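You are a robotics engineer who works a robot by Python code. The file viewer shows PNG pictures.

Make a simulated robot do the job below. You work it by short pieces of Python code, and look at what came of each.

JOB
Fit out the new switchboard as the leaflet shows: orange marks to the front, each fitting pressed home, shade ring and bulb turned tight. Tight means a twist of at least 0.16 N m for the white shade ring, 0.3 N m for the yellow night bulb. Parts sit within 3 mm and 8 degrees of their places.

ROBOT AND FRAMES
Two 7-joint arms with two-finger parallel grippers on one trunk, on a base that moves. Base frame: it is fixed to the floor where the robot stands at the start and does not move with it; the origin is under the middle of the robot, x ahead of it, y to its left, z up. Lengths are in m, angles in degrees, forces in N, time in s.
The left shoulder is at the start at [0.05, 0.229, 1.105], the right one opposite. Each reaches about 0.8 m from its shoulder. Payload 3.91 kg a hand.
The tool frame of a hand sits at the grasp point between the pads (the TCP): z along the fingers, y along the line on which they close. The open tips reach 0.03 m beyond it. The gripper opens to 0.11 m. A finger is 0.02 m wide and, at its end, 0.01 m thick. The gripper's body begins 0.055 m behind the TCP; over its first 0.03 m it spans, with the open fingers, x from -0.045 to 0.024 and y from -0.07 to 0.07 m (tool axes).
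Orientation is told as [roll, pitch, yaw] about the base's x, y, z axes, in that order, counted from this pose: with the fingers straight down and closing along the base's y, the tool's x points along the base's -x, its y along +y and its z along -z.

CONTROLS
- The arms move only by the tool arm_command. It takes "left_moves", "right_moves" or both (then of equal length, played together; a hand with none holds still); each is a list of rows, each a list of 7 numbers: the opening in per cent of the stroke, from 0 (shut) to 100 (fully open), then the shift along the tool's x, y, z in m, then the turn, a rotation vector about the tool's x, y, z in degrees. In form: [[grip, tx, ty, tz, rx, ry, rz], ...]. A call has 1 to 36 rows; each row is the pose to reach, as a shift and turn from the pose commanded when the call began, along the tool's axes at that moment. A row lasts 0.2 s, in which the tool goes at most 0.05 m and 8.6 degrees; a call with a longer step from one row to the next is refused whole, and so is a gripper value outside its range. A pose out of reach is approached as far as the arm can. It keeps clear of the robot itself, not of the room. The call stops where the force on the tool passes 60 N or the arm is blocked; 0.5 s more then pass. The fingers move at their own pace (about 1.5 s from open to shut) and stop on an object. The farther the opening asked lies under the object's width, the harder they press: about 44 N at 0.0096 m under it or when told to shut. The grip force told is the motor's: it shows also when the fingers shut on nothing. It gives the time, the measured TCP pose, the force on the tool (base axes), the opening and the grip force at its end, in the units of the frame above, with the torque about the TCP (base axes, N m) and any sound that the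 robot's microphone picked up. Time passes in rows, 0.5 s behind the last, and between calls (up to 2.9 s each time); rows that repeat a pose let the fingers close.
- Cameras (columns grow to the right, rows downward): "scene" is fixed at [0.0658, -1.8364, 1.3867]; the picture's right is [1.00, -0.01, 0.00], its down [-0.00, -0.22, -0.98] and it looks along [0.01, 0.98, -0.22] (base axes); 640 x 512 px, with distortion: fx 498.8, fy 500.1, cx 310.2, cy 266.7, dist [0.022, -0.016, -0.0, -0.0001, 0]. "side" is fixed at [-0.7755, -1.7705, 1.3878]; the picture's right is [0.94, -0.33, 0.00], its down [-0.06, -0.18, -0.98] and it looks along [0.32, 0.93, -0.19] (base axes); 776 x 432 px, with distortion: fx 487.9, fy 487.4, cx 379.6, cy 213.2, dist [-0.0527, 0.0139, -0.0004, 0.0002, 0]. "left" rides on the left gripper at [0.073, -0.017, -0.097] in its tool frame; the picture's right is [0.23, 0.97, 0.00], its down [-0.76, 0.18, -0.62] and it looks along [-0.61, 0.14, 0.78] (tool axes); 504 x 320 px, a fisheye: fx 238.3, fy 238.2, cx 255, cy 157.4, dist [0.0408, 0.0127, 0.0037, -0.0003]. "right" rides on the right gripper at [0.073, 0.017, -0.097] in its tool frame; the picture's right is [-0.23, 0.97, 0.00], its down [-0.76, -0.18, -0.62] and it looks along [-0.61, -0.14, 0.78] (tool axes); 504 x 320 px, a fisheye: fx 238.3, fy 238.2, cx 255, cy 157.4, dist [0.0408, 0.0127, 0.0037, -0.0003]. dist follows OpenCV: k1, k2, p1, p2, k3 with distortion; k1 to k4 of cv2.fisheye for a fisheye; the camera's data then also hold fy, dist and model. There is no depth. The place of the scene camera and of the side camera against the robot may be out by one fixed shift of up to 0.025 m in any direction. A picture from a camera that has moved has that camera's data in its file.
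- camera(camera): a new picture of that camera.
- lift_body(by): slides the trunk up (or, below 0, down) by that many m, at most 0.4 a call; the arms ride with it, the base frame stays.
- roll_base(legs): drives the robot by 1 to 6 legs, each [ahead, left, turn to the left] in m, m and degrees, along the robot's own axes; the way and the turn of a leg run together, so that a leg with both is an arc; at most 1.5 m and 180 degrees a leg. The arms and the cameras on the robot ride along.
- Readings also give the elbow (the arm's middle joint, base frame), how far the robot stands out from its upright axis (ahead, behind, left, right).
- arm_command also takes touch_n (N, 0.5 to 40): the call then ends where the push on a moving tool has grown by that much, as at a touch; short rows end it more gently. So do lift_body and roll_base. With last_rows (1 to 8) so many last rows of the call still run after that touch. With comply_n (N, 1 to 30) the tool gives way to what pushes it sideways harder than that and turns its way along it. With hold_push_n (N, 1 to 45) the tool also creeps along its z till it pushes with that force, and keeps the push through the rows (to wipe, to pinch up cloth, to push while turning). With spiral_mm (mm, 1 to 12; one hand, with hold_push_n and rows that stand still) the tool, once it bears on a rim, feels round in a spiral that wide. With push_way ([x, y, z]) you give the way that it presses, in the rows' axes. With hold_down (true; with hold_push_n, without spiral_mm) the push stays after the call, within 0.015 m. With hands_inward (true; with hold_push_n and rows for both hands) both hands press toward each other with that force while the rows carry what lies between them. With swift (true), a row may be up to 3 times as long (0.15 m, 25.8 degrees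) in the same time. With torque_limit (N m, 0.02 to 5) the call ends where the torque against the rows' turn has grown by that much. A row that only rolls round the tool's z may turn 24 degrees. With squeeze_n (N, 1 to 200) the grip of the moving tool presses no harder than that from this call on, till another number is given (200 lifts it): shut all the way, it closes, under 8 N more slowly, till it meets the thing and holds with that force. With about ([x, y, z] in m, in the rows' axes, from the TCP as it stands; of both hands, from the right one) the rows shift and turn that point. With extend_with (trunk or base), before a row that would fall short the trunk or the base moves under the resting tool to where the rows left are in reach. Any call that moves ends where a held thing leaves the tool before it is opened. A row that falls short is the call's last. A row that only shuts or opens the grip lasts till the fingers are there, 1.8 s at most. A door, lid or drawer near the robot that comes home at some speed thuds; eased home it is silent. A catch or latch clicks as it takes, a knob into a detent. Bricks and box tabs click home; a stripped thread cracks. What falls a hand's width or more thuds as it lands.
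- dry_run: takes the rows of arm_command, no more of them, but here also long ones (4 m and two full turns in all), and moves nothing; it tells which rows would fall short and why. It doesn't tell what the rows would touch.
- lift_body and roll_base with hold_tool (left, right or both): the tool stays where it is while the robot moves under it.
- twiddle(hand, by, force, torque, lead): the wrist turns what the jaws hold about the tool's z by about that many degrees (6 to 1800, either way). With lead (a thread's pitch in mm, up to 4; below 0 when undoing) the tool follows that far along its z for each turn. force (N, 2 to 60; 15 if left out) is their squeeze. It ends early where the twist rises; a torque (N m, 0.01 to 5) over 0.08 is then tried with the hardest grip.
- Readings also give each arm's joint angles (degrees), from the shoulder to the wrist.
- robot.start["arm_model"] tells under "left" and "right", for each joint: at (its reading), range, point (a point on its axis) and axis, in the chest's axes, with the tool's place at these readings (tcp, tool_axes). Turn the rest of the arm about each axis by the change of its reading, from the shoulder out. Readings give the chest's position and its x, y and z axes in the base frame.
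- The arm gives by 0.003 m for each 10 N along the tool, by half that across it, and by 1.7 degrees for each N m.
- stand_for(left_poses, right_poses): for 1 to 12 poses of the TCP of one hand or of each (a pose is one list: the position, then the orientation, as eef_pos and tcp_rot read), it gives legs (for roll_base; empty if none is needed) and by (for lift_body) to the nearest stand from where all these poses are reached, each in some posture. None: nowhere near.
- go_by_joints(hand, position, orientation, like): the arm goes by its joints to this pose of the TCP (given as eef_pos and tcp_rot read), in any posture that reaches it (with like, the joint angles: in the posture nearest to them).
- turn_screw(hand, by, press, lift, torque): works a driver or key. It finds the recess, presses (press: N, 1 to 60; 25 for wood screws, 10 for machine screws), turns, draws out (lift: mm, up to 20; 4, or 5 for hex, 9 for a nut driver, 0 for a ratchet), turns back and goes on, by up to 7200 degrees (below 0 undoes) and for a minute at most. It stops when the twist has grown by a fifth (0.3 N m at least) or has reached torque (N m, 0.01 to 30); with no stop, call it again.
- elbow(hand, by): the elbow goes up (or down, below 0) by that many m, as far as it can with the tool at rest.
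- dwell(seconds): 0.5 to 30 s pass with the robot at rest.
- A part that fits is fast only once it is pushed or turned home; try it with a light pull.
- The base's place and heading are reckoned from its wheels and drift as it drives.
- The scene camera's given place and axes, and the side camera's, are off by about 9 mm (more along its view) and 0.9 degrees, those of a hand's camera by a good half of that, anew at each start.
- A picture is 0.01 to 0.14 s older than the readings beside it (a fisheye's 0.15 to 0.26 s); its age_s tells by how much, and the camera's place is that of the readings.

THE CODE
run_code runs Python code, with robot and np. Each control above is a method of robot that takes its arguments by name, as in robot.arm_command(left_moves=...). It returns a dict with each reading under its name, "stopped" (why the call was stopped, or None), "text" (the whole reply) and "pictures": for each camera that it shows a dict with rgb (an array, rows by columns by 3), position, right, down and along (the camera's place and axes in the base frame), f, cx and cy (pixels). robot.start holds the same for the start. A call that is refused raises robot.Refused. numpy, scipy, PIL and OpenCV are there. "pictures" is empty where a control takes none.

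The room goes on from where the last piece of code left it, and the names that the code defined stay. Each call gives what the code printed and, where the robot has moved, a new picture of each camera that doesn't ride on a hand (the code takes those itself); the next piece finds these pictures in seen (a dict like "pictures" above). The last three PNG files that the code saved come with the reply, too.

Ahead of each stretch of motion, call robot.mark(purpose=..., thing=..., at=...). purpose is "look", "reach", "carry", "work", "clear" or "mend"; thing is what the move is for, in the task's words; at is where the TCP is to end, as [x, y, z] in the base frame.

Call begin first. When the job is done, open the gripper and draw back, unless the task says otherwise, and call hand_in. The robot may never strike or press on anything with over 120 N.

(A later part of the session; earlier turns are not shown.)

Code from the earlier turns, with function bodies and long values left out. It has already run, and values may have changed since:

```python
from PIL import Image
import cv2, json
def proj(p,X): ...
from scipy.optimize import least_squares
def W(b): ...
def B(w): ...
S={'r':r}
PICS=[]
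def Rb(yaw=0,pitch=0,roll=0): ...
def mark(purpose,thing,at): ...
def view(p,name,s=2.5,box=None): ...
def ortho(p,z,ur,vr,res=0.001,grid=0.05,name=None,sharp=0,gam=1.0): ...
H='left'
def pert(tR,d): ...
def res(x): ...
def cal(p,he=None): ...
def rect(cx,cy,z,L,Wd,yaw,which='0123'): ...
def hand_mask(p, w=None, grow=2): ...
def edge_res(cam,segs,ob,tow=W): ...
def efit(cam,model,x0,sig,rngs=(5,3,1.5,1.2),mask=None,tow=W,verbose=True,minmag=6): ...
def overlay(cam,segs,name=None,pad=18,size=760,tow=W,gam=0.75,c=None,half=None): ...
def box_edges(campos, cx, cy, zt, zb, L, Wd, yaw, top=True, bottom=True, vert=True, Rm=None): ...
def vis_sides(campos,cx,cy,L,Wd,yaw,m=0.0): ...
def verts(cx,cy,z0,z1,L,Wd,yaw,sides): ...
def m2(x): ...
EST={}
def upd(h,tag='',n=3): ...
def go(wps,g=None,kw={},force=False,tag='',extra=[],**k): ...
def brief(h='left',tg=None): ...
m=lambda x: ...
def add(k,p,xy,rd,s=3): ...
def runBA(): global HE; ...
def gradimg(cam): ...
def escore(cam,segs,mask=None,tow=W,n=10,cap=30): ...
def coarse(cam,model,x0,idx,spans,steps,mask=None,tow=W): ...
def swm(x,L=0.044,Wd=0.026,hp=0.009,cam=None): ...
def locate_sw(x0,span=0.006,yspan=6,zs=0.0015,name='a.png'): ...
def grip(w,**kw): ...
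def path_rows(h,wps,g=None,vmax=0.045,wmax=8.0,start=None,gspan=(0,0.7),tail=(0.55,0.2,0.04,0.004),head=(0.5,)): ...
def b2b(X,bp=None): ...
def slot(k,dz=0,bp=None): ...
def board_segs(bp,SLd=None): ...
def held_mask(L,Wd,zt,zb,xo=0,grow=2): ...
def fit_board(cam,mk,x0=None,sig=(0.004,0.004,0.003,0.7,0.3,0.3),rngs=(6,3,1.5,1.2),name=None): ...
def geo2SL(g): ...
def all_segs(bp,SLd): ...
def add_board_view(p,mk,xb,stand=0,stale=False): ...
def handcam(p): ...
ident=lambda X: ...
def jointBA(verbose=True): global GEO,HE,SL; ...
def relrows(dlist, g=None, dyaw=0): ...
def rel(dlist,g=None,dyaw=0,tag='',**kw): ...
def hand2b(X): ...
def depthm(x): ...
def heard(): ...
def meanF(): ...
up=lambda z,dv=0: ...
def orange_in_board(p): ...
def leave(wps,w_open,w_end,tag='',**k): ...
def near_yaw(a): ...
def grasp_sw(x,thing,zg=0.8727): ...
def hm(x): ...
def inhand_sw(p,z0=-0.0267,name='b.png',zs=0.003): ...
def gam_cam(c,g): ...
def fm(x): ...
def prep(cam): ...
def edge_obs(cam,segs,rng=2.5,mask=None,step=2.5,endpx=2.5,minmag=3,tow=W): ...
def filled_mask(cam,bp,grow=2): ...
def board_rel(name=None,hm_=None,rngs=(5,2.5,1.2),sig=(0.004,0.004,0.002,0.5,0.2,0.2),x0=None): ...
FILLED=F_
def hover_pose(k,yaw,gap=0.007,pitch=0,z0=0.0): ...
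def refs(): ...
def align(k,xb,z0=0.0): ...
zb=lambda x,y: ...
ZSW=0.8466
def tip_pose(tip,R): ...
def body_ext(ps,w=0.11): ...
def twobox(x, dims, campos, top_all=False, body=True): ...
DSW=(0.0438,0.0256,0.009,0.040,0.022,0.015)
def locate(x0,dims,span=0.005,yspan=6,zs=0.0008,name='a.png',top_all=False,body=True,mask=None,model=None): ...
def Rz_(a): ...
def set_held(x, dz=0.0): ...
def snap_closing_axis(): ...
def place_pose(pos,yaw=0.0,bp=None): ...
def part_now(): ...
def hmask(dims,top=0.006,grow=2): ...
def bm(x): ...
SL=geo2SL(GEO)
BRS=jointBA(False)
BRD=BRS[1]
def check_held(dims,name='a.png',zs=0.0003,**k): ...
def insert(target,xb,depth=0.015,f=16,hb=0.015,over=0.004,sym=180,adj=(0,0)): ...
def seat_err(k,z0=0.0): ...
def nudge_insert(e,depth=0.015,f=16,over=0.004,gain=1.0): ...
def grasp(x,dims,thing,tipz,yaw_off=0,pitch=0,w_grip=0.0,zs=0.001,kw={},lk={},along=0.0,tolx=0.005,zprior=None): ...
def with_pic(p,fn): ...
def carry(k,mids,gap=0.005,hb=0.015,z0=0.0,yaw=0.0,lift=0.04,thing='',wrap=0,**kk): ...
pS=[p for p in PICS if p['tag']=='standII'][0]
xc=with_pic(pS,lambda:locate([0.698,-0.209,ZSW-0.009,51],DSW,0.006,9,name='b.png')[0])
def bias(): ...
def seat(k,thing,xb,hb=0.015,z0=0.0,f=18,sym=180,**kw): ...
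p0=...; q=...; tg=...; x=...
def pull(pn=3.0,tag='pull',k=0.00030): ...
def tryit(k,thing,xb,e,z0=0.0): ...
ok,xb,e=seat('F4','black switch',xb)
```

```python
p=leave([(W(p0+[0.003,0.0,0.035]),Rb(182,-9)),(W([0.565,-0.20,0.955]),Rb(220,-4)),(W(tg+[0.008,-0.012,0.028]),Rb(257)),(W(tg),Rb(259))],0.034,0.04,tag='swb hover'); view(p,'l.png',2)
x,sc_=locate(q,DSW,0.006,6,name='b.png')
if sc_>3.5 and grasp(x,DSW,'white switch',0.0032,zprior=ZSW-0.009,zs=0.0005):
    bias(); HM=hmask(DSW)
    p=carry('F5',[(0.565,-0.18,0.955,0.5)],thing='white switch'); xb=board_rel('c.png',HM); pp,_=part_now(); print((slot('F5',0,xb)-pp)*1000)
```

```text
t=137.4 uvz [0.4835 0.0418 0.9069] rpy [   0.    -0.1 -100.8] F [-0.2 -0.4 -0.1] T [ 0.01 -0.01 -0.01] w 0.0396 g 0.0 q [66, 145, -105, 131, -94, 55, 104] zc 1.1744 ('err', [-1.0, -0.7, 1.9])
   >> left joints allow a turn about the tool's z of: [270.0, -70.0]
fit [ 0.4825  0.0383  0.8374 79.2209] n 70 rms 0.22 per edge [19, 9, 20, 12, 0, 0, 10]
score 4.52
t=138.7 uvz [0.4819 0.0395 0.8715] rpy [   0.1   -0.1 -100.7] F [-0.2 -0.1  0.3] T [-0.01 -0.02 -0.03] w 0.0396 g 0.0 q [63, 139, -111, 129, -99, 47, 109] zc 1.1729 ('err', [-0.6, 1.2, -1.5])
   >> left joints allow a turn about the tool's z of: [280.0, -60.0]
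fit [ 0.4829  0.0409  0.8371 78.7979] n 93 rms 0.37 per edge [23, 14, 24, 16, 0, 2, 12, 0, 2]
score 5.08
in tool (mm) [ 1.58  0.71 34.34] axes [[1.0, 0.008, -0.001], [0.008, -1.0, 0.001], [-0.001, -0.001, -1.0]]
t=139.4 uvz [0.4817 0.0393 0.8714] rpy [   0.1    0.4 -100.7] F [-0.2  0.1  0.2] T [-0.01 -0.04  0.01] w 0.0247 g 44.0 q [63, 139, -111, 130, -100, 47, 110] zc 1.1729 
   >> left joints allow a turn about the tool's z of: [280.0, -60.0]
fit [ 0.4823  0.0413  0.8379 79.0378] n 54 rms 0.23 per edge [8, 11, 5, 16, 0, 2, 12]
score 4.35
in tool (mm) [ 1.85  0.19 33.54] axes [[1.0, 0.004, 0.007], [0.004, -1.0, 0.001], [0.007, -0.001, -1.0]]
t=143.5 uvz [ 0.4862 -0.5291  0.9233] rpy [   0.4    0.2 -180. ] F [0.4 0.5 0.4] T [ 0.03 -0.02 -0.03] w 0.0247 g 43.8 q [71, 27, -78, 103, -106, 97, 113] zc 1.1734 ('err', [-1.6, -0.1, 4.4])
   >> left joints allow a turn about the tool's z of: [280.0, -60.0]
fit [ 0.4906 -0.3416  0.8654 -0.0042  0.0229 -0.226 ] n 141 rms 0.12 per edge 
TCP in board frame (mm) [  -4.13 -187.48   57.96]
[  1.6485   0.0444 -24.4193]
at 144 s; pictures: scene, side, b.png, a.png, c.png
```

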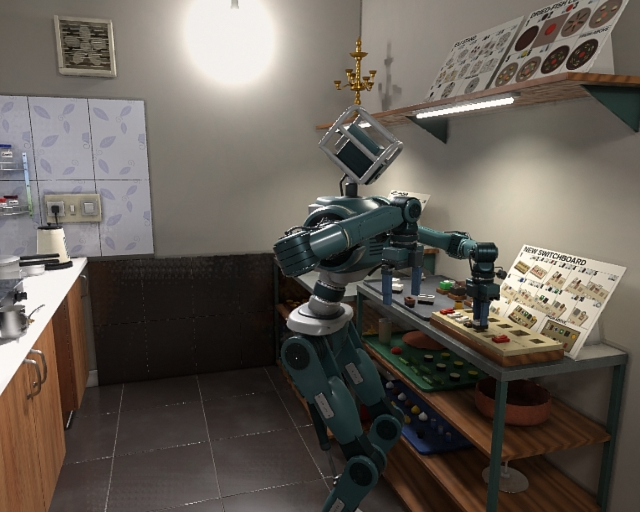

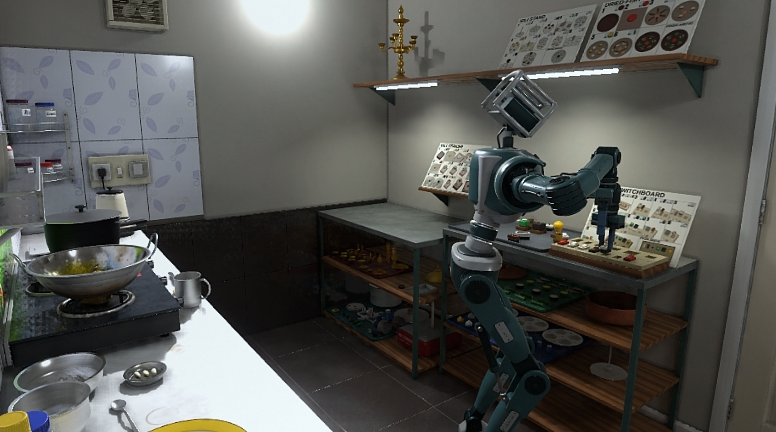

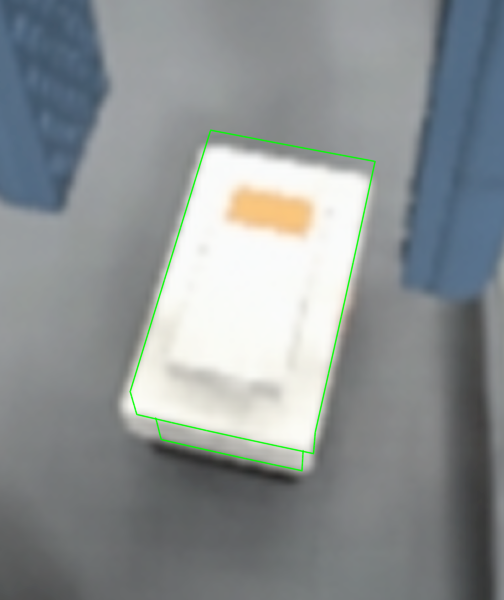

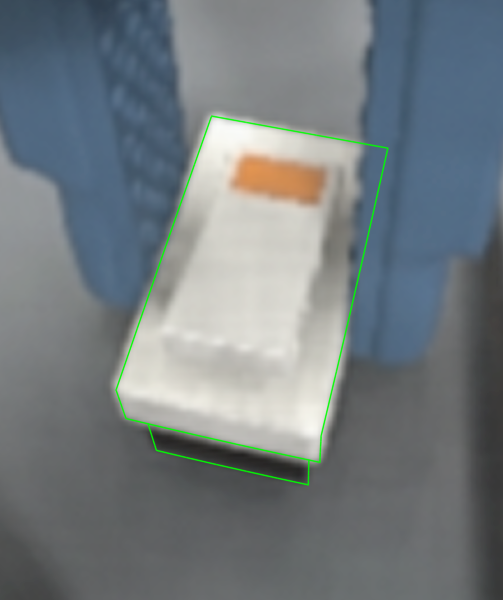

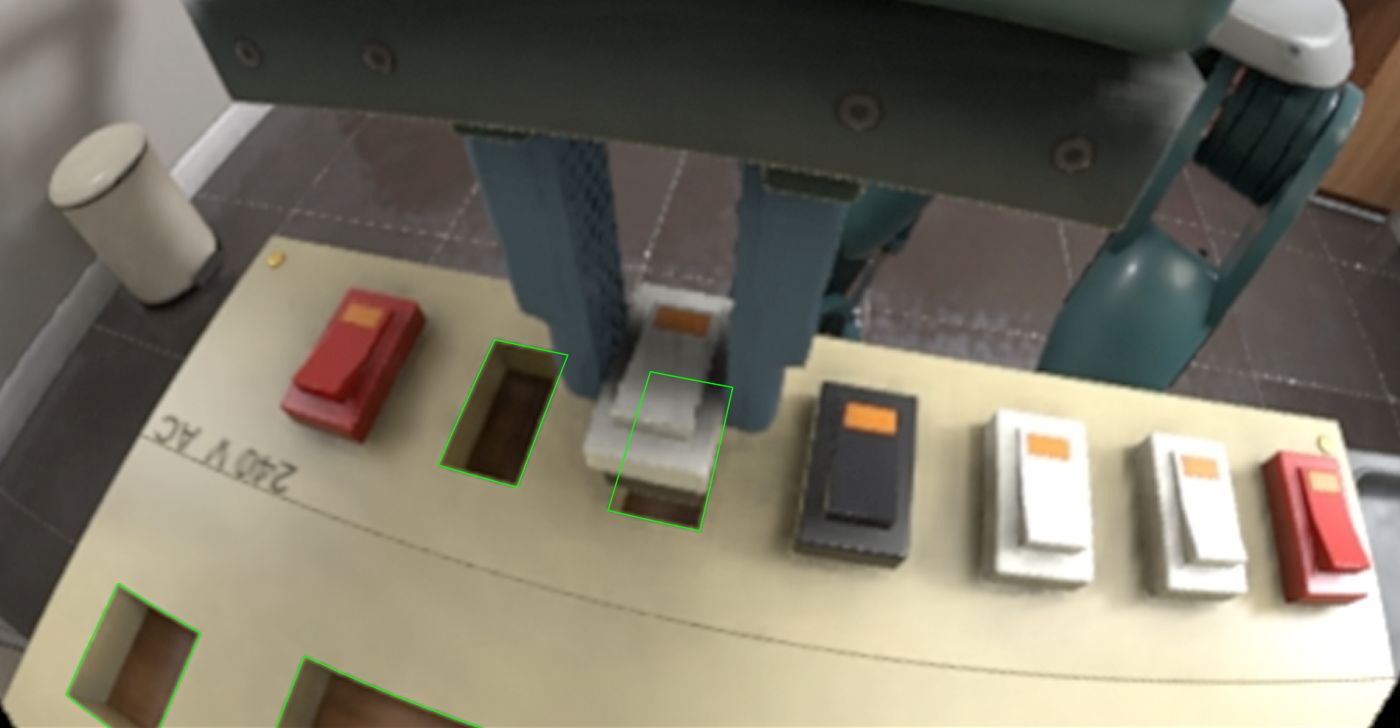

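```python
ok,xb,e=seat('F5','white switch',xb)
if ok:
    FILLED['F5']=(0.044,0.026,0.015)
    p0=B(EST[H][0]); q=xc.copy(); tg=np.array([q[0],q[1],0.908]); print(body_ext((W([q[0],q[1],0.873]),Rb(48.5))))
    mark('reach','white switch',W([q[0],q[1],0.873]))
    p=leave([(W(p0+[0.002,0.0,0.035]),Rb(176)),(W([0.57,-0.33,0.975]),Rb(112)),(W(tg+[-0.018,0,0.04]),Rb(56)),(W(tg),Rb(48.5))],0.034,0.04,tag='swc hover'); view(p,'l.png',2)
    x,sc_=locate(q,DSW,0.004,3,name='b.png')
```

```text
to go (mm) [  1.65   0.04 -24.42] dyaw 0.01 gap 9.4 tilt [0.23 0.42]
t=146.0 uvz [ 0.488  -0.5292  0.8992] rpy [   0.     0.2 -180.1] F [-2.5  2.1  2.8] T [0.03 0.02 0.05] w 0.0247 g 44.2 q [69, 27, -79, 101, -109, 94, 112] zc 1.1732 
   >> left joints allow a turn about the tool's z of: [280.0, -70.0]
   >> heard: snap
   >> stopped in row 9 (left hand): the force on the tool changed by as much as was asked; the commanded pose now lies on the row's line, as far along as the tool got
fit [ 0.4906 -0.3416  0.8654 -0.0415 -0.032  -0.1175] n 137 rms 0.11 per edge 
TCP in board frame (mm) [  -2.34 -187.64   33.7 ]
part - seat (mm) [0.33 0.05 0.17]
t=146.6 uvz [ 0.488  -0.5292  0.8992] rpy [   0.1    0.3 -180. ] F [-1.  -3.4 -2.1] T [ 0.14 -0.03 -0.01] w 0.0247 g 44.2 q [69, 27, -79, 101, -109, 94, 112] zc 1.1733 
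   >> left joints allow a turn about the tool's z of: [280.0, -70.0]
fit [ 0.4904 -0.3416  0.8655  0.0049 -0.0132 -0.1514] n 137 rms 0.11 per edge 
TCP in board frame (mm) [  -2.32 -187.54   33.72]
part - seat (mm) [0.34 0.11 0.19]
HOLDS
(array([ 0.622, -0.312,  0.928]), array([ 0.78 , -0.128,  1.   ]))
t=152.0 uvz [ 0.6985 -0.2079  0.9097] rpy [-0.1  0.  48.4] F [-0.1  0.8  0.5] T [0.01 0.02 0.03] w 0.0399 g 0.1 q [62, 84, -73, 103, -96, 80, -72] zc 1.1734 ('err', [0.9, 0.0, 1.7])
   >> left joints allow a turn about the tool's z of: [100.0, -240.0]
fit [ 0.699  -0.2075  0.8413 48.7842] n 62 rms 0.27 per edge [0, 19, 20, 13, 0, 0, 10]
score 4.75
at 152 s; pictures: scene, side, l.png, b.png
```

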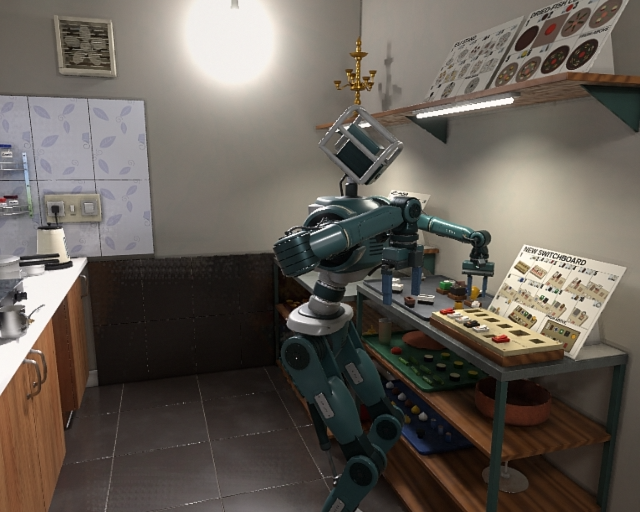

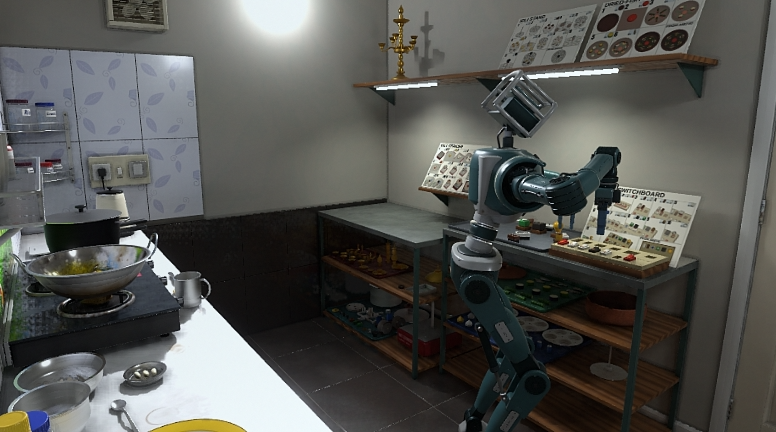

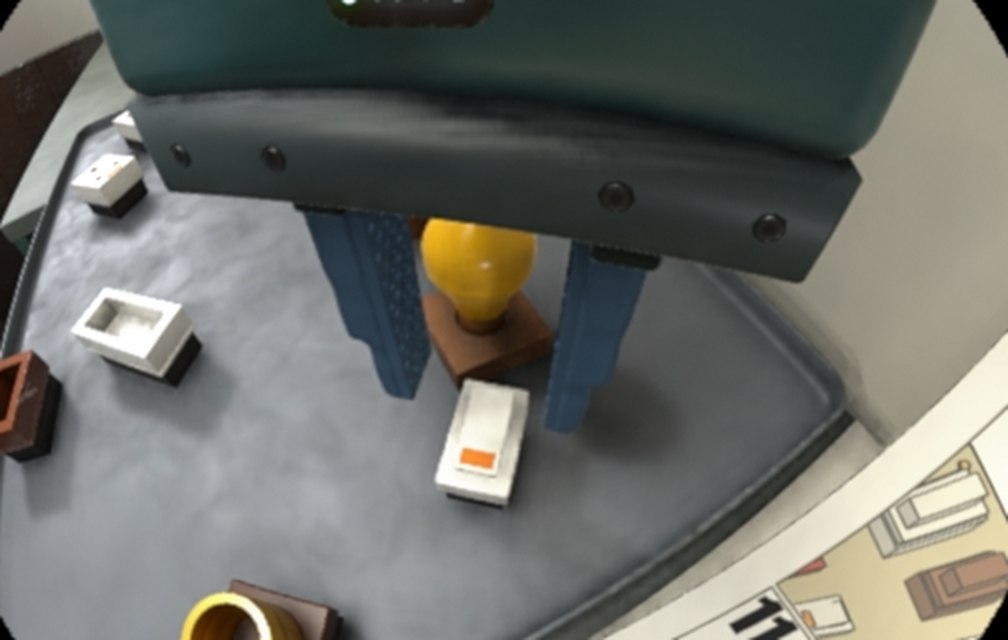

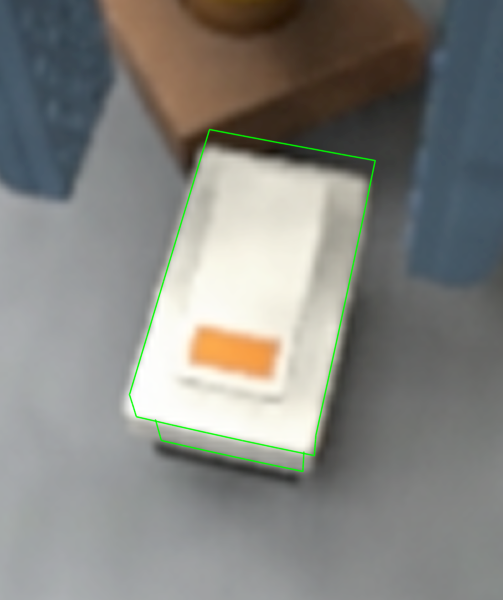

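```python
_esc=escore
def locate(x0,dims,span=0.005,yspan=6,zs=0.0008,name='a.png',top_all=False,body=True,mask=None,model=None):
    cam=S['cam']; mk=S['mask'] if mask is None else mask; cp=B(cam['position']); x0=np.array(x0,float)
    def frozen(xr,ta):
        if model: return model
        cx,cy,z,yaw=xr[:4]; segs=np.array(twobox(xr,dims,cp,ta,body)); loc=(segs-[cx,cy,z])@Rz_(yaw); return lambda x:list(loc@Rz_(x[3]).T+x[:3])
    x=x0
    if span:
        import itertools
        m=frozen(x0,True); best=(-1,x0)
        for d in itertools.product(np.arange(-span,span+1e-9,0.0008),np.arange(-span,span+1e-9,0.0008),np.arange(-yspan,yspan+1e-9,3)):
            xx=x0+[d[0],d[1],0,d[2]]; sg=[s for s in m(xx) if np.linalg.norm(s[1]-s[0])>0.0155 or model]; v=escore(cam,sg,mk,cap=70)
            if v>best[0]: best=(v,xx)
        x=best[1]
    m=frozen(x,top_all); x=efit(cam,m,x,[0.003,0.003,zs,2],mask=mk,rngs=(2,1.5,1.2)); sc_=escore(cam,m(x),mk); print('score',round(float(sc_),2))
    if name: overlay(cam,m(x),name,pad=25,size=600)
    return x,sc_
x,sc_=locate(q,DSW,0.004,3,name='b.png')
if abs(x[2]-0.8376)<0.0015 and grasp(x,DSW,'white switch',0.0034,zprior=ZSW-0.009,zs=0.0005):
    bias(); HM=hmask(DSW)
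    p=carry('F6',[(0.66,-0.225,0.955,0.1),(0.55,-0.38,0.965,0.55)],thing='white switch'); xb=board_rel('c.png',HM); pp,_=part_now(); print((slot('F6',0,xb)-pp)*1000)
```

```text
fit [ 0.6975 -0.2087  0.8387 48.8316] n 73 rms 0.36 per edge [11, 20, 20, 12, 0, 0, 10]
score 5.0
t=153.1 uvz [ 0.6967 -0.2084  0.8736] rpy [-0.   0.  48.9] F [ 0.4  0.4 -0.7] T [-0.   -0.01 -0.01] w 0.0399 g 0.1 q [58, 82, -75, 102, -98, 75, -71] zc 1.1734 ('err', [-0.9, 0.2, -0.8])
   >> left joints allow a turn about the tool's z of: [100.0, -240.0]
fit [ 0.6967 -0.2087  0.8371 48.3984] n 89 rms 0.46 per edge [14, 23, 23, 15, 0, 2, 12]
score 4.94
in tool (mm) [ 0.13 -0.21 36.51] axes [[-1.0, -0.008, 0.0], [-0.008, 1.0, -0.0], [-0.0, -0.0, -1.0]]
t=153.9 uvz [ 0.6973 -0.2081  0.8736] rpy [-0.   0.  48.9] F [-1.3 -0.6  0.3] T [0.03 0.01 0.02] w 0.0247 g 44.3 q [58, 82, -75, 102, -98, 75, -71] zc 1.1734 
   >> left joints allow a turn about the tool's z of: [100.0, -240.0]
fit [ 0.6964 -0.2086  0.8378 48.7604] n 53 rms 0.27 per edge [11, 5, 8, 15, 0, 2, 12]
score 4.58
in tool (mm) [ 0.98  0.34 35.79] axes [[-1.0, -0.002, 0.0], [-0.002, 1.0, -0.001], [-0.0, -0.001, -1.0]]
t=157.2 uvz [ 0.4926 -0.5777  0.9213] rpy [-0.2  0.1  0. ] F [ 0.1  0.4 -0.8] T [-0.01  0.01 -0.02] w 0.0247 g 44.0 q [75, 19, -81, 90, -104, 93, -71] zc 1.1747 ('err', [0.2, -1.2, 0.1])
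   >> left joints allow a turn about the tool's z of: [100.0, -250.0]
fit [ 0.4927 -0.3402  0.8648 -0.109  -0.005  -0.005 ] n 75 rms 0.11 per edge 
TCP in board frame (mm) [   0.29 -237.45   56.48]
[  1.5162   2.3754 -20.6943]
at 157 s; pictures: scene, side, b.png, a.png, c.png
```

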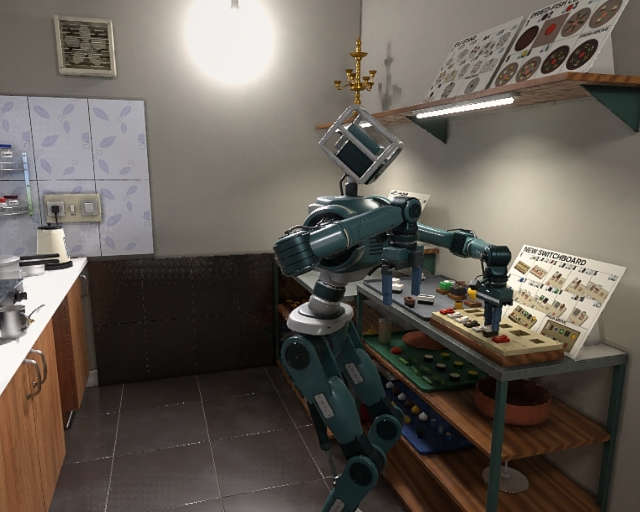

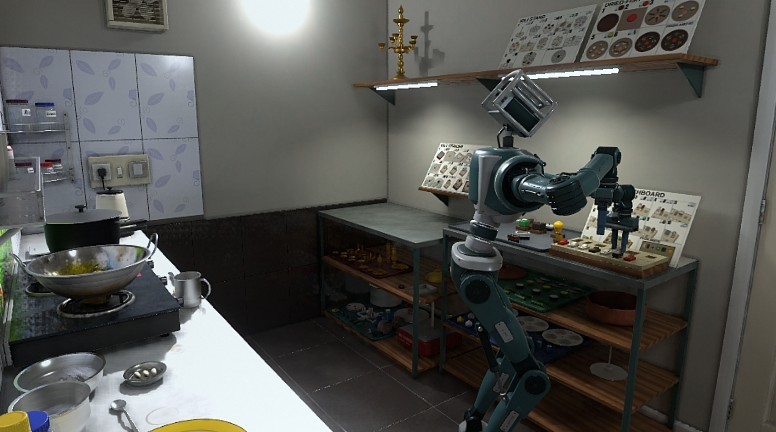

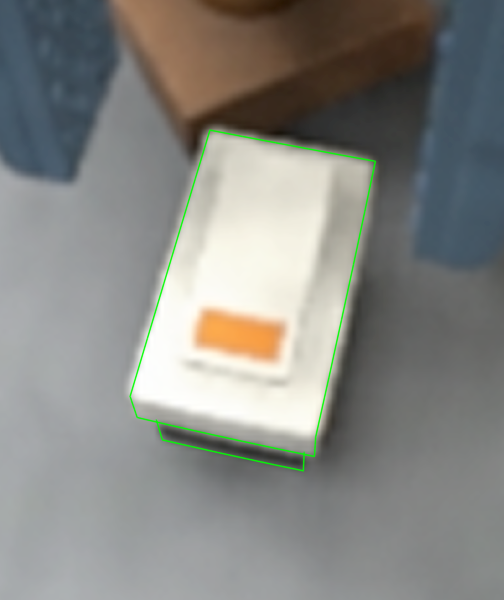

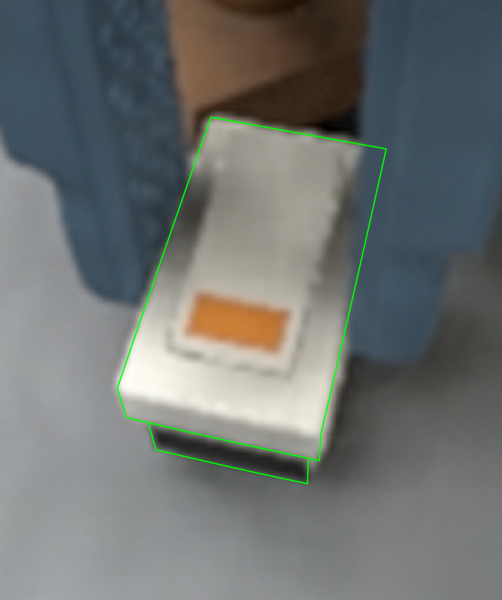

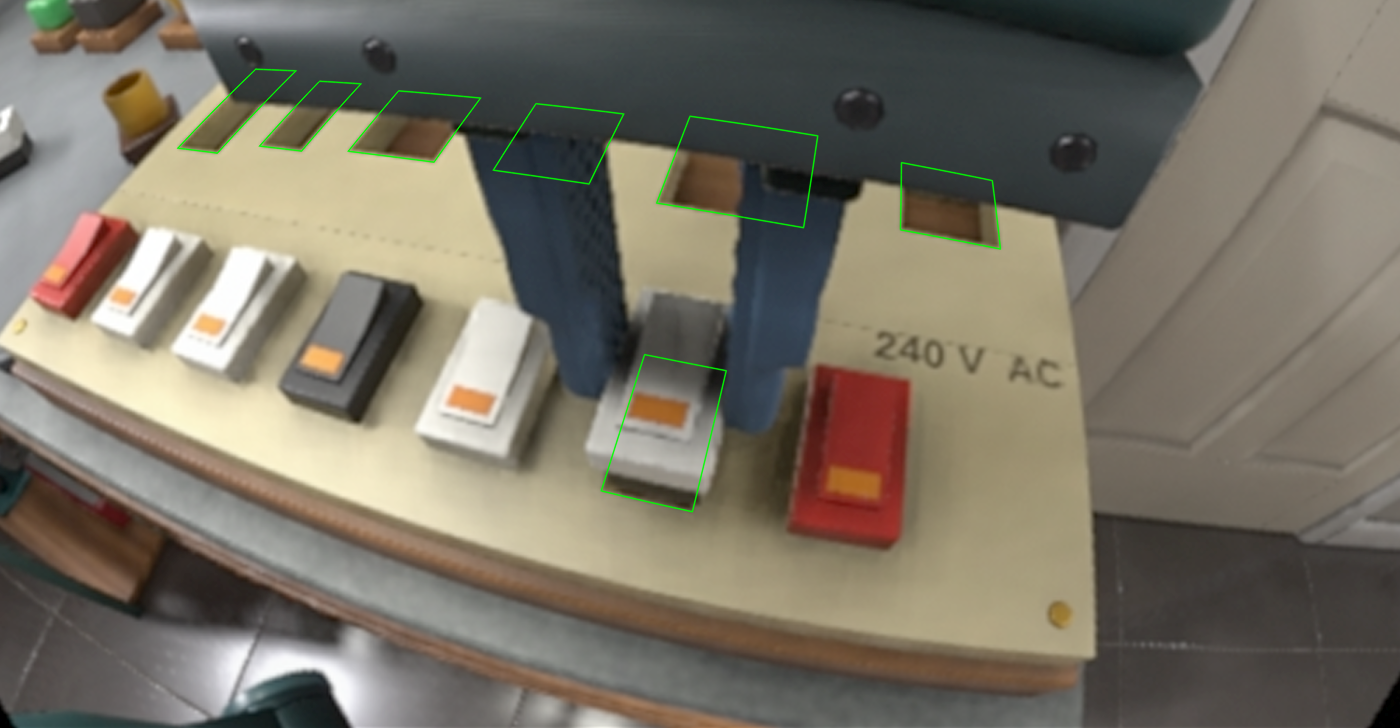

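```python
def getp(tag,i=-1): return [p for p in PICS if p['tag']==tag][i]
ALLF=dict(FILLED); TR=[]
for tag,fl,x0 in [('F2 hover',['F1'],BRS[0]),('F3 hover',['F1','F2','F7'],BRD),('F4 hover',['F1','F2','F3','F7'],BRD),('F5 hover',['F1','F2','F3','F4','F7'],BRD),('F6 hover',['F1','F2','F3','F4','F5','F7'],BRD),('F1 hover',[],BRS[0]),('F7 hover',['F1','F2'],BRD)]:
    pp=getp(tag); cam=cal(pp); FILLED={k:ALLF[k] for k in fl}; hmk=hand_mask(pp)|held_mask(0.05,0.046 if tag=='F7 hover' else 0.027,0.017,0.052)
    xb_=efit(cam,board_segs,x0,(0.004,0.004,0.002,0.5,0.2,0.2),rngs=(5,2.5,1.2),mask=hmk|filled_mask(cam,x0,4),verbose=False); TR.append((cam,hmk,xb_,fl,tag))
FILLED=ALLF
def orange(k,g):
    b=SL[k][1]; uc,L,Wd,z,sl=g[:5]; E=rect(uc,b,z,L,Wd,0); return [(A+[0,0,(A[0]-uc)*sl],C+[0,0,(C[0]-uc)*sl]) for A,C in E]
def outline(g):
    u0,u1,v0,v1=g[5:9]; segs=[]
    for a,b in zip(np.linspace(v0,v1,5)[:-1],np.linspace(v0,v1,5)[1:]): segs+=[(np.array([u0,a,0]),np.array([u0,b,0])),(np.array([u1,a,0]),np.array([u1,b,0]))]
    for a,b in zip(np.linspace(u0,u1,3)[:-1],np.linspace(u0,u1,3)[1:]): segs+=[(np.array([a,v0,0]),np.array([b,v0,0])),(np.array([a,v1,0]),np.array([b,v1,0]))]
    return segs
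def extra(g,fl,bp,ol=True): return list(b2b(np.array([s for k in fl for s in orange(k,g)]+(outline(g) if ol else [])).reshape(-1,3),bp).reshape(-1,2,3))
G2=np.array([-0.0105,0.0065,0.0135,0.012,0.12,-0.0425,0.1595,-0.3515,0.031])
for rg in (3,2,1.2):
    obs=[edge_obs(prep(c),extra(G2,fl,xb_),rg,mk,step=2,endpx=1.5) for c,mk,xb_,fl,t in TR]
    sc9=np.array([1e-3]*4+[0.03]+[1e-3]*4)
    s=least_squares(lambda z:np.concatenate([edge_res(c,extra(G2+z*sc9,fl,xb_),ob)/0.3 for (c,mk,xb_,fl,t),ob in zip(TR,obs)]+[z/3]),np.zeros(9),loss='soft_l1'); G2=G2+s.x*sc9
print(G2)
for (c,mk,xb_,fl,t),ob in zip(TR,obs):
    e=edge_res(c,extra(G2,fl,xb_),ob); o=ob[:,0]<4*len(fl); print(t,o.sum(),np.sqrt((e[o]**2).mean()).round(2) if o.any() else '',(~o).sum(),np.sqrt((e[~o]**2).mean()).round(2))
c,mk,xb_,fl,t=TR[4]; overlay(c,extra(G2,fl,xb_),'a.png',size=1400,c=(252,110),half=(250,110));
```

```text
[-0.0109  0.006   0.0121  0.0135 -0.0095 -0.0417  0.1577 -0.3498  0.0298]
F2 hover 22 0.15 120 0.15
F3 hover 52 0.33 136 0.12
F4 hover 64 0.24 146 0.16
F5 hover 85 0.31 156 0.18
F6 hover 88 0.29 195 0.26
F1 hover 0  125 0.15
F7 hover 0  113 0.23
at 157 s; pictures: a.png
```

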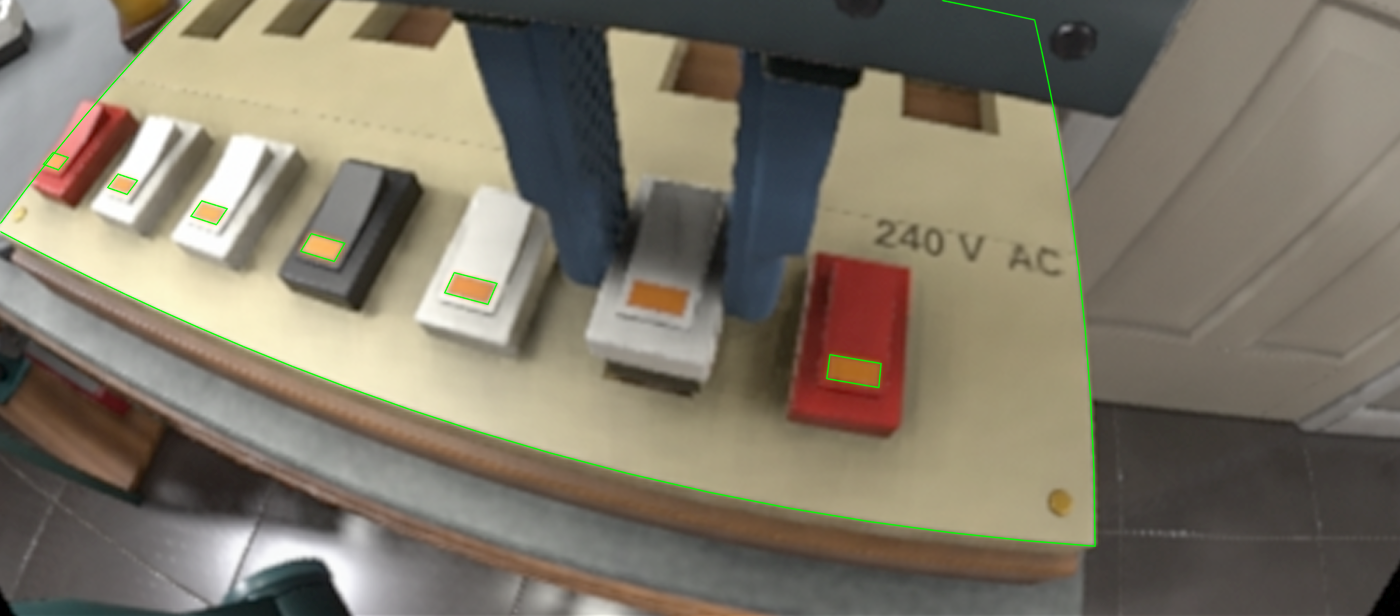

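```python
def board_segs(bp,SLd=None):
    segs=[s for k,(a,b,L,Wd) in (SLd or SL).items() if k not in FILLED for s in rect(a,b,0,L,Wd,0)]
    segs+=[s for k in FILLED if k[0]=='F' for s in orange(k,G2)]+outline(G2)
    return list(b2b(np.array(segs).reshape(-1,3),bp).reshape(-1,2,3))
def filled_mask(cam,bp,grow=2):
    def hull(m,pts,val):
        q=proj(cam,W(b2b(pts,bp))).clip(-2000,2000); cv2.fillConvexPoly(m,cv2.convexHull(q.round().astype(np.int32)),val)
    ker=np.ones((2*grow+1,2*grow+1),np.uint8); mf=np.zeros((320,504),np.uint8); mo=mf.copy(); mb=mf.copy()
    for k,(L,Wd,h) in FILLED.items():
        a,b=SL[k][:2]; hull(mf if k[0]=='F' else mb,[[a+i*L/2,b+j*Wd/2,z] for i in(-1,0,1) for j in(-1,0,1) for z in(0,h)],1)
        if k[0]=='F': hull(mo,[A for A,_ in orange(k,G2)],1)
    return ((cv2.dilate(mf,ker)>0)&~(cv2.dilate(mo,ker)>0))|(cv2.dilate(mb,ker)>0)
xb=board_rel('c.png',HM)
ok,xb,e=seat('F6','white switch',xb)
pA=[p for p in PICS if p['tag']=='swa hover'][0]; pBh=getp('swb hover'); pC=getp('swc hover')
view(pA,'a.png',3)
ortho(cal(pA),0.852,(0.44,0.63),(-0.15,-0.0),0.0002,grid=0.025,name='b.png');
```

```text
fit [ 0.4926 -0.3403  0.8649 -0.0374  0.0557  0.0154] n 307 rms 0.18 per edge 
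TCP in board frame (mm) [   0.13 -237.34   56.58]
to go (mm) [  1.66   2.32 -20.8 ] dyaw -0.05 gap 5.8 tilt [0.09 0.2 ]
t=159.7 uvz [ 0.494  -0.5758  0.9027] rpy [-0.2  0.2  0.1] F [-0.3 -3.4  3.2] T [0.27 0.04 0.05] w 0.0247 g 44.2 q [73, 20, -82, 89, -106, 91, -71] zc 1.1745 
   >> left joints allow a turn about the tool's z of: [100.0, -250.0]
   >> heard: snap
   >> stopped in row 9 (left hand): the force on the tool changed by as much as was asked; the commanded pose now lies on the row's line, as far along as the tool got
fit [ 0.4929 -0.3406  0.8668 -0.101   0.0448 -0.0836] n 231 rms 0.17 per edge 
TCP in board frame (mm) [   1.64 -235.16   36.09]
part - seat (mm) [-0.25 -0.11  0.32]
t=160.4 uvz [ 0.494  -0.5758  0.9028] rpy [-0.2  0.2  0.1] F [-0.5 -4.1 -1.2] T [-0.06 -0.06 -0.05] w 0.0247 g 44.2 q [73, 20, -82, 89, -106, 91, -71] zc 1.1746 
   >> left joints allow a turn about the tool's z of: [100.0, -250.0]
fit [ 0.4926 -0.3406  0.8667 -0.0413  0.0142 -0.0452] n 231 rms 0.16 per edge 
TCP in board frame (mm) [   1.65 -235.2    36.1 ]
part - seat (mm) [-0.25 -0.13  0.32]
HOLDS
at 160 s; pictures: scene, side, c.png, a.png, b.png
```

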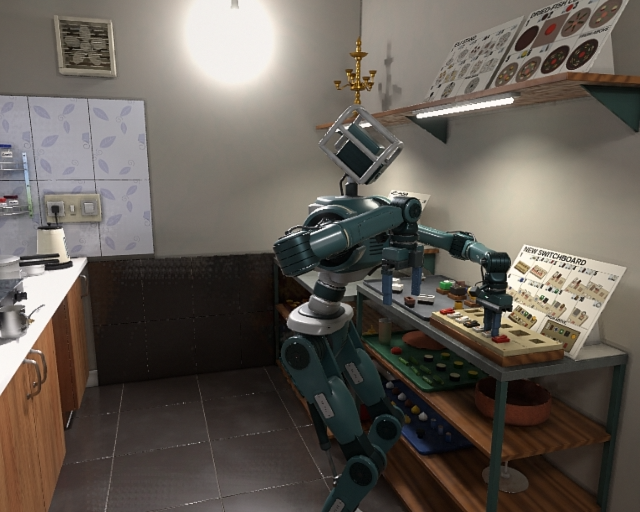

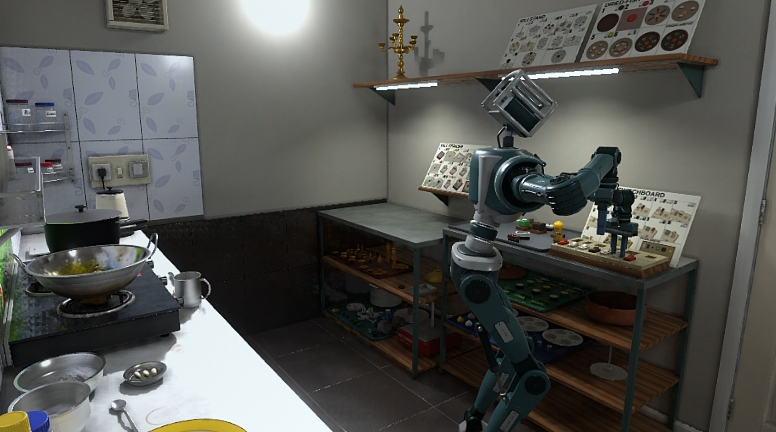

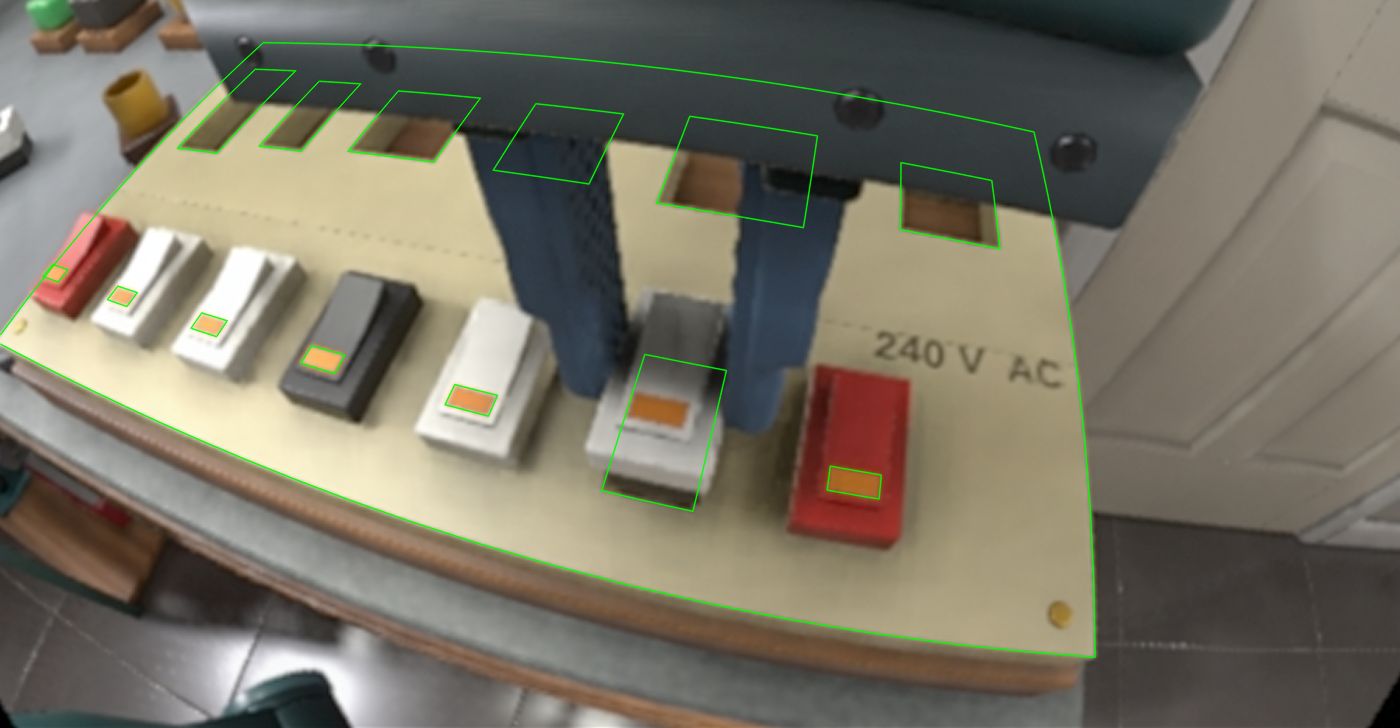

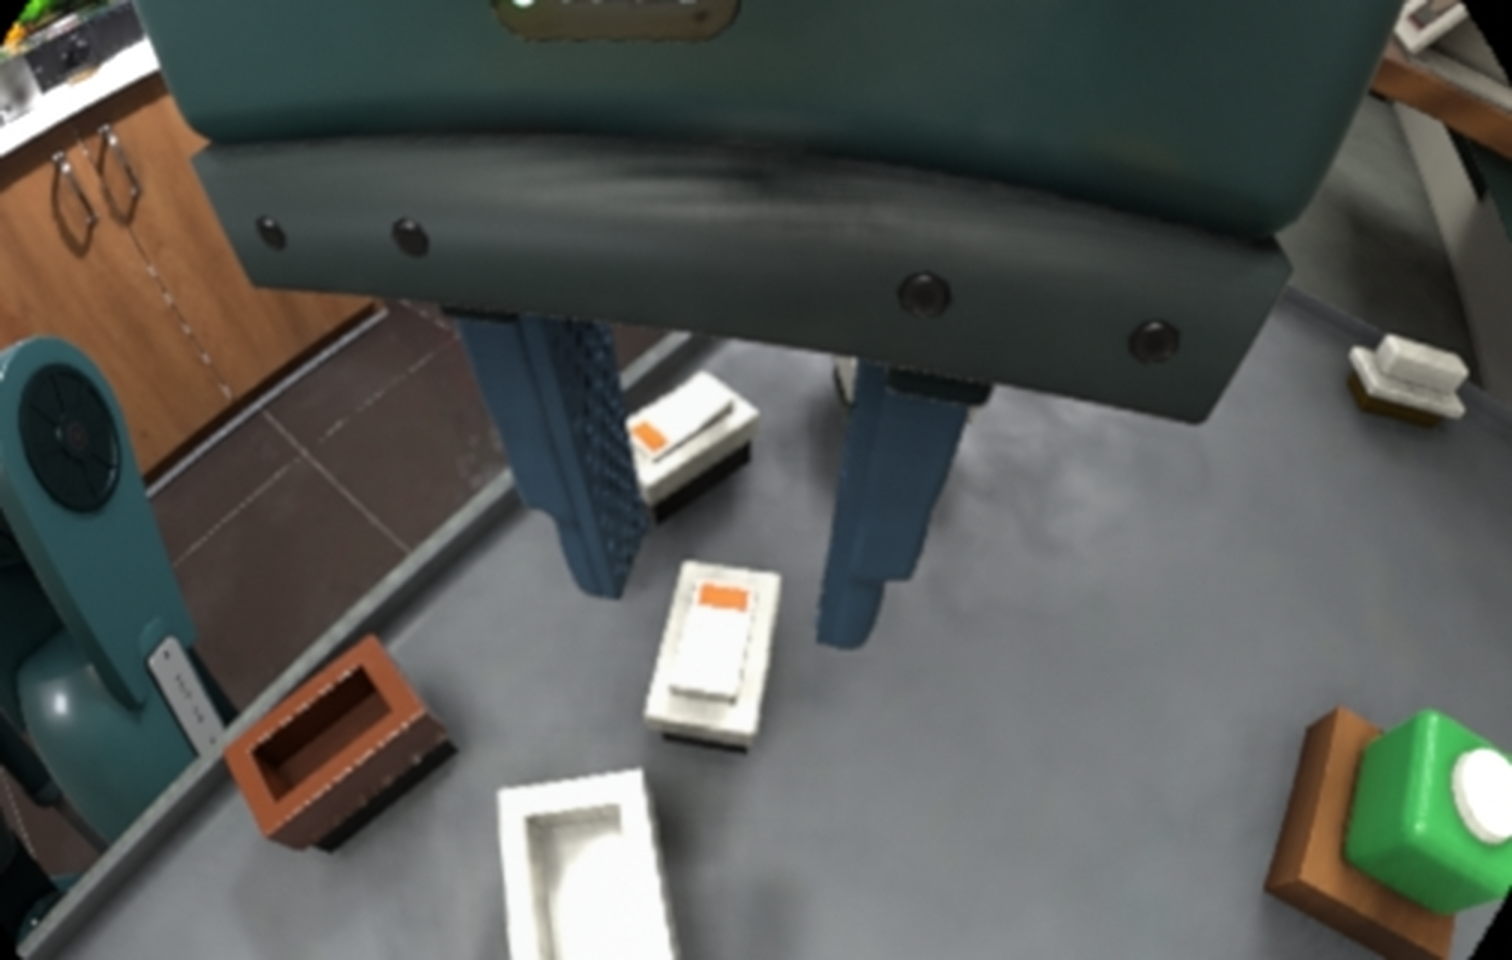

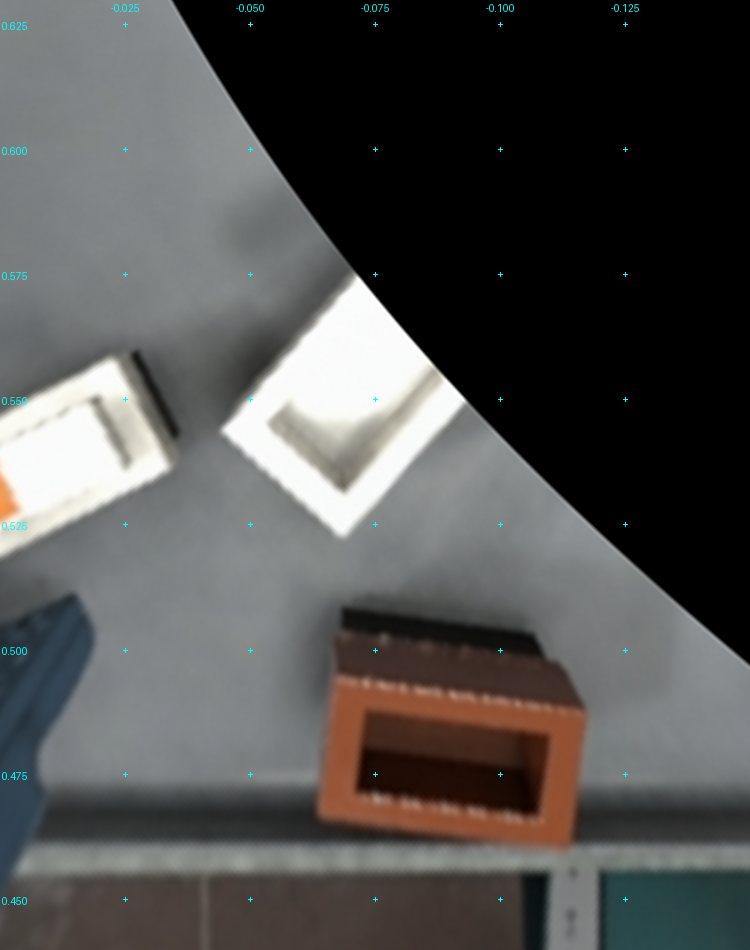

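```python
FILLED['F6']=(0.044,0.026,0.015)
def multifit(views,model,x0,sig,rngs=(4,2.5,1.5,1.2),names=None,psig=0.0008):
    # views: list of (cam,mask); model(x,campos)->segs; each view gets a small shift of its own
    x0=np.array(x0,float); sig=np.array(sig,float); n=len(x0); z=np.zeros(n+3*len(views))
    def sg(z,i): return [(a+z[n+3*i:n+3*i+3]*psig,b+z[n+3*i:n+3*i+3]*psig) for a,b in model(x0+z[:n]*sig,B(views[i][0]['position']))]
    for rg in rngs:
        obs=[edge_obs(prep(c),sg(z,i),rg,mk,step=2,endpx=2) for i,(c,mk) in enumerate(views)]
        s=least_squares(lambda z:np.concatenate([edge_res(views[i][0],sg(z,i),ob)/0.4 for i,ob in enumerate(obs)]+[z]),z,loss='soft_l1'); z=s.x
    x=x0+z[:n]*sig; print('fit',x.round(4),[ (len(ob),float(np.sqrt((edge_res(views[i][0],sg(z,i),ob)**2).mean()).round(2))) for i,ob in enumerate(obs)],(z[n:]*psig*1000).round(1))
    if names:
        ims=[overlay(c,sg(z,i),None,pad=10,size=460) for i,(c,mk) in enumerate(views)]; h=max(m.shape[0] for m in ims)
        Image.fromarray(np.concatenate([np.pad(m,((0,h-m.shape[0]),(0,4),(0,0))) for m in ims],1)).save(names)
    return x
V=lambda p:(cal(p),hand_mask(p))
def mkbase(xr):
    def m(x,cp):
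        cx,cy,z,yaw,L,Wd,hp,l,w=x
        vs=vis_sides(cp,xr[0],xr[1],xr[4],xr[5],xr[3],0.012); vb=vis_sides(cp,xr[0],xr[1],xr[4],xr[5],xr[3],0.04)
        s=rect(cx,cy,z+hp,L,Wd,yaw)+rect(cx,cy,z,L,Wd,yaw,vs)+rect(cx,cy,z+hp,l,w,yaw)
        if vs: s+=verts(cx,cy,z,z+hp,L,Wd,yaw,vs)
        if vb: s+=rect(cx,cy,z-0.015,L-0.004,Wd-0.004,yaw,vb)
        return s
    return m
pAg=PICS[[i for i,p in enumerate(PICS) if p is pA][0]+2]
x0=[0.4785,-0.0905,0.8376,84,0.050,0.028,0.016,0.037,0.016]
xBB=multifit([V(pA),V(pAg),V(pS)],mkbase(x0),x0,[0.003,0.003,0.0007,3,0.001,0.001,0.003,0.002,0.002],names='a.png')
x0=[0.5575,-0.0785,0.8376,-42,0.064,0.032,0.016,0.050,0.020]
xBW=multifit([V(pC),V(pAg),V(pBh)],mkbase(x0),x0,[0.003,0.003,0.0007,3,0.001,0.001,0.003,0.002,0.002],names='b.png')
```

```text
fit [ 0.4787 -0.0889  0.8377 81.7984  0.0502  0.028   0.0163  0.0372  0.0169] [(215, 0.24), (256, 0.27), (123, 0.25)] [-0.  -1.1 -0.2 -1.2  0.1 -0.1  1.5  1.2  0.7]
code80:10: RuntimeWarning: Mean of empty slice.
  x=x0+z[:n]*sig; print('fit',x.round(4),[ (len(ob),float(np.sqrt((edge_res(views[i][0],sg(z,i),ob)**2).mean()).round(2))) for i,ob in enumerate(obs)],(z[n:]*psig*1000).round(1))
numpy/_core/_methods.py:144: RuntimeWarning: invalid value encountered in scalar divide
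  ret = ret.dtype.type(ret / rcount)
fit [  0.5581  -0.0771   0.8381 -42.0362   0.0644   0.0322   0.016    0.0511   0.0209] [(178, 0.29), (130, 0.2), (0, nan)] [ 1.5  0.2  0.8 -1.2 -0.1 -0.   0.   0.   0. ]
at 160 s; pictures: a.png, b.png
```

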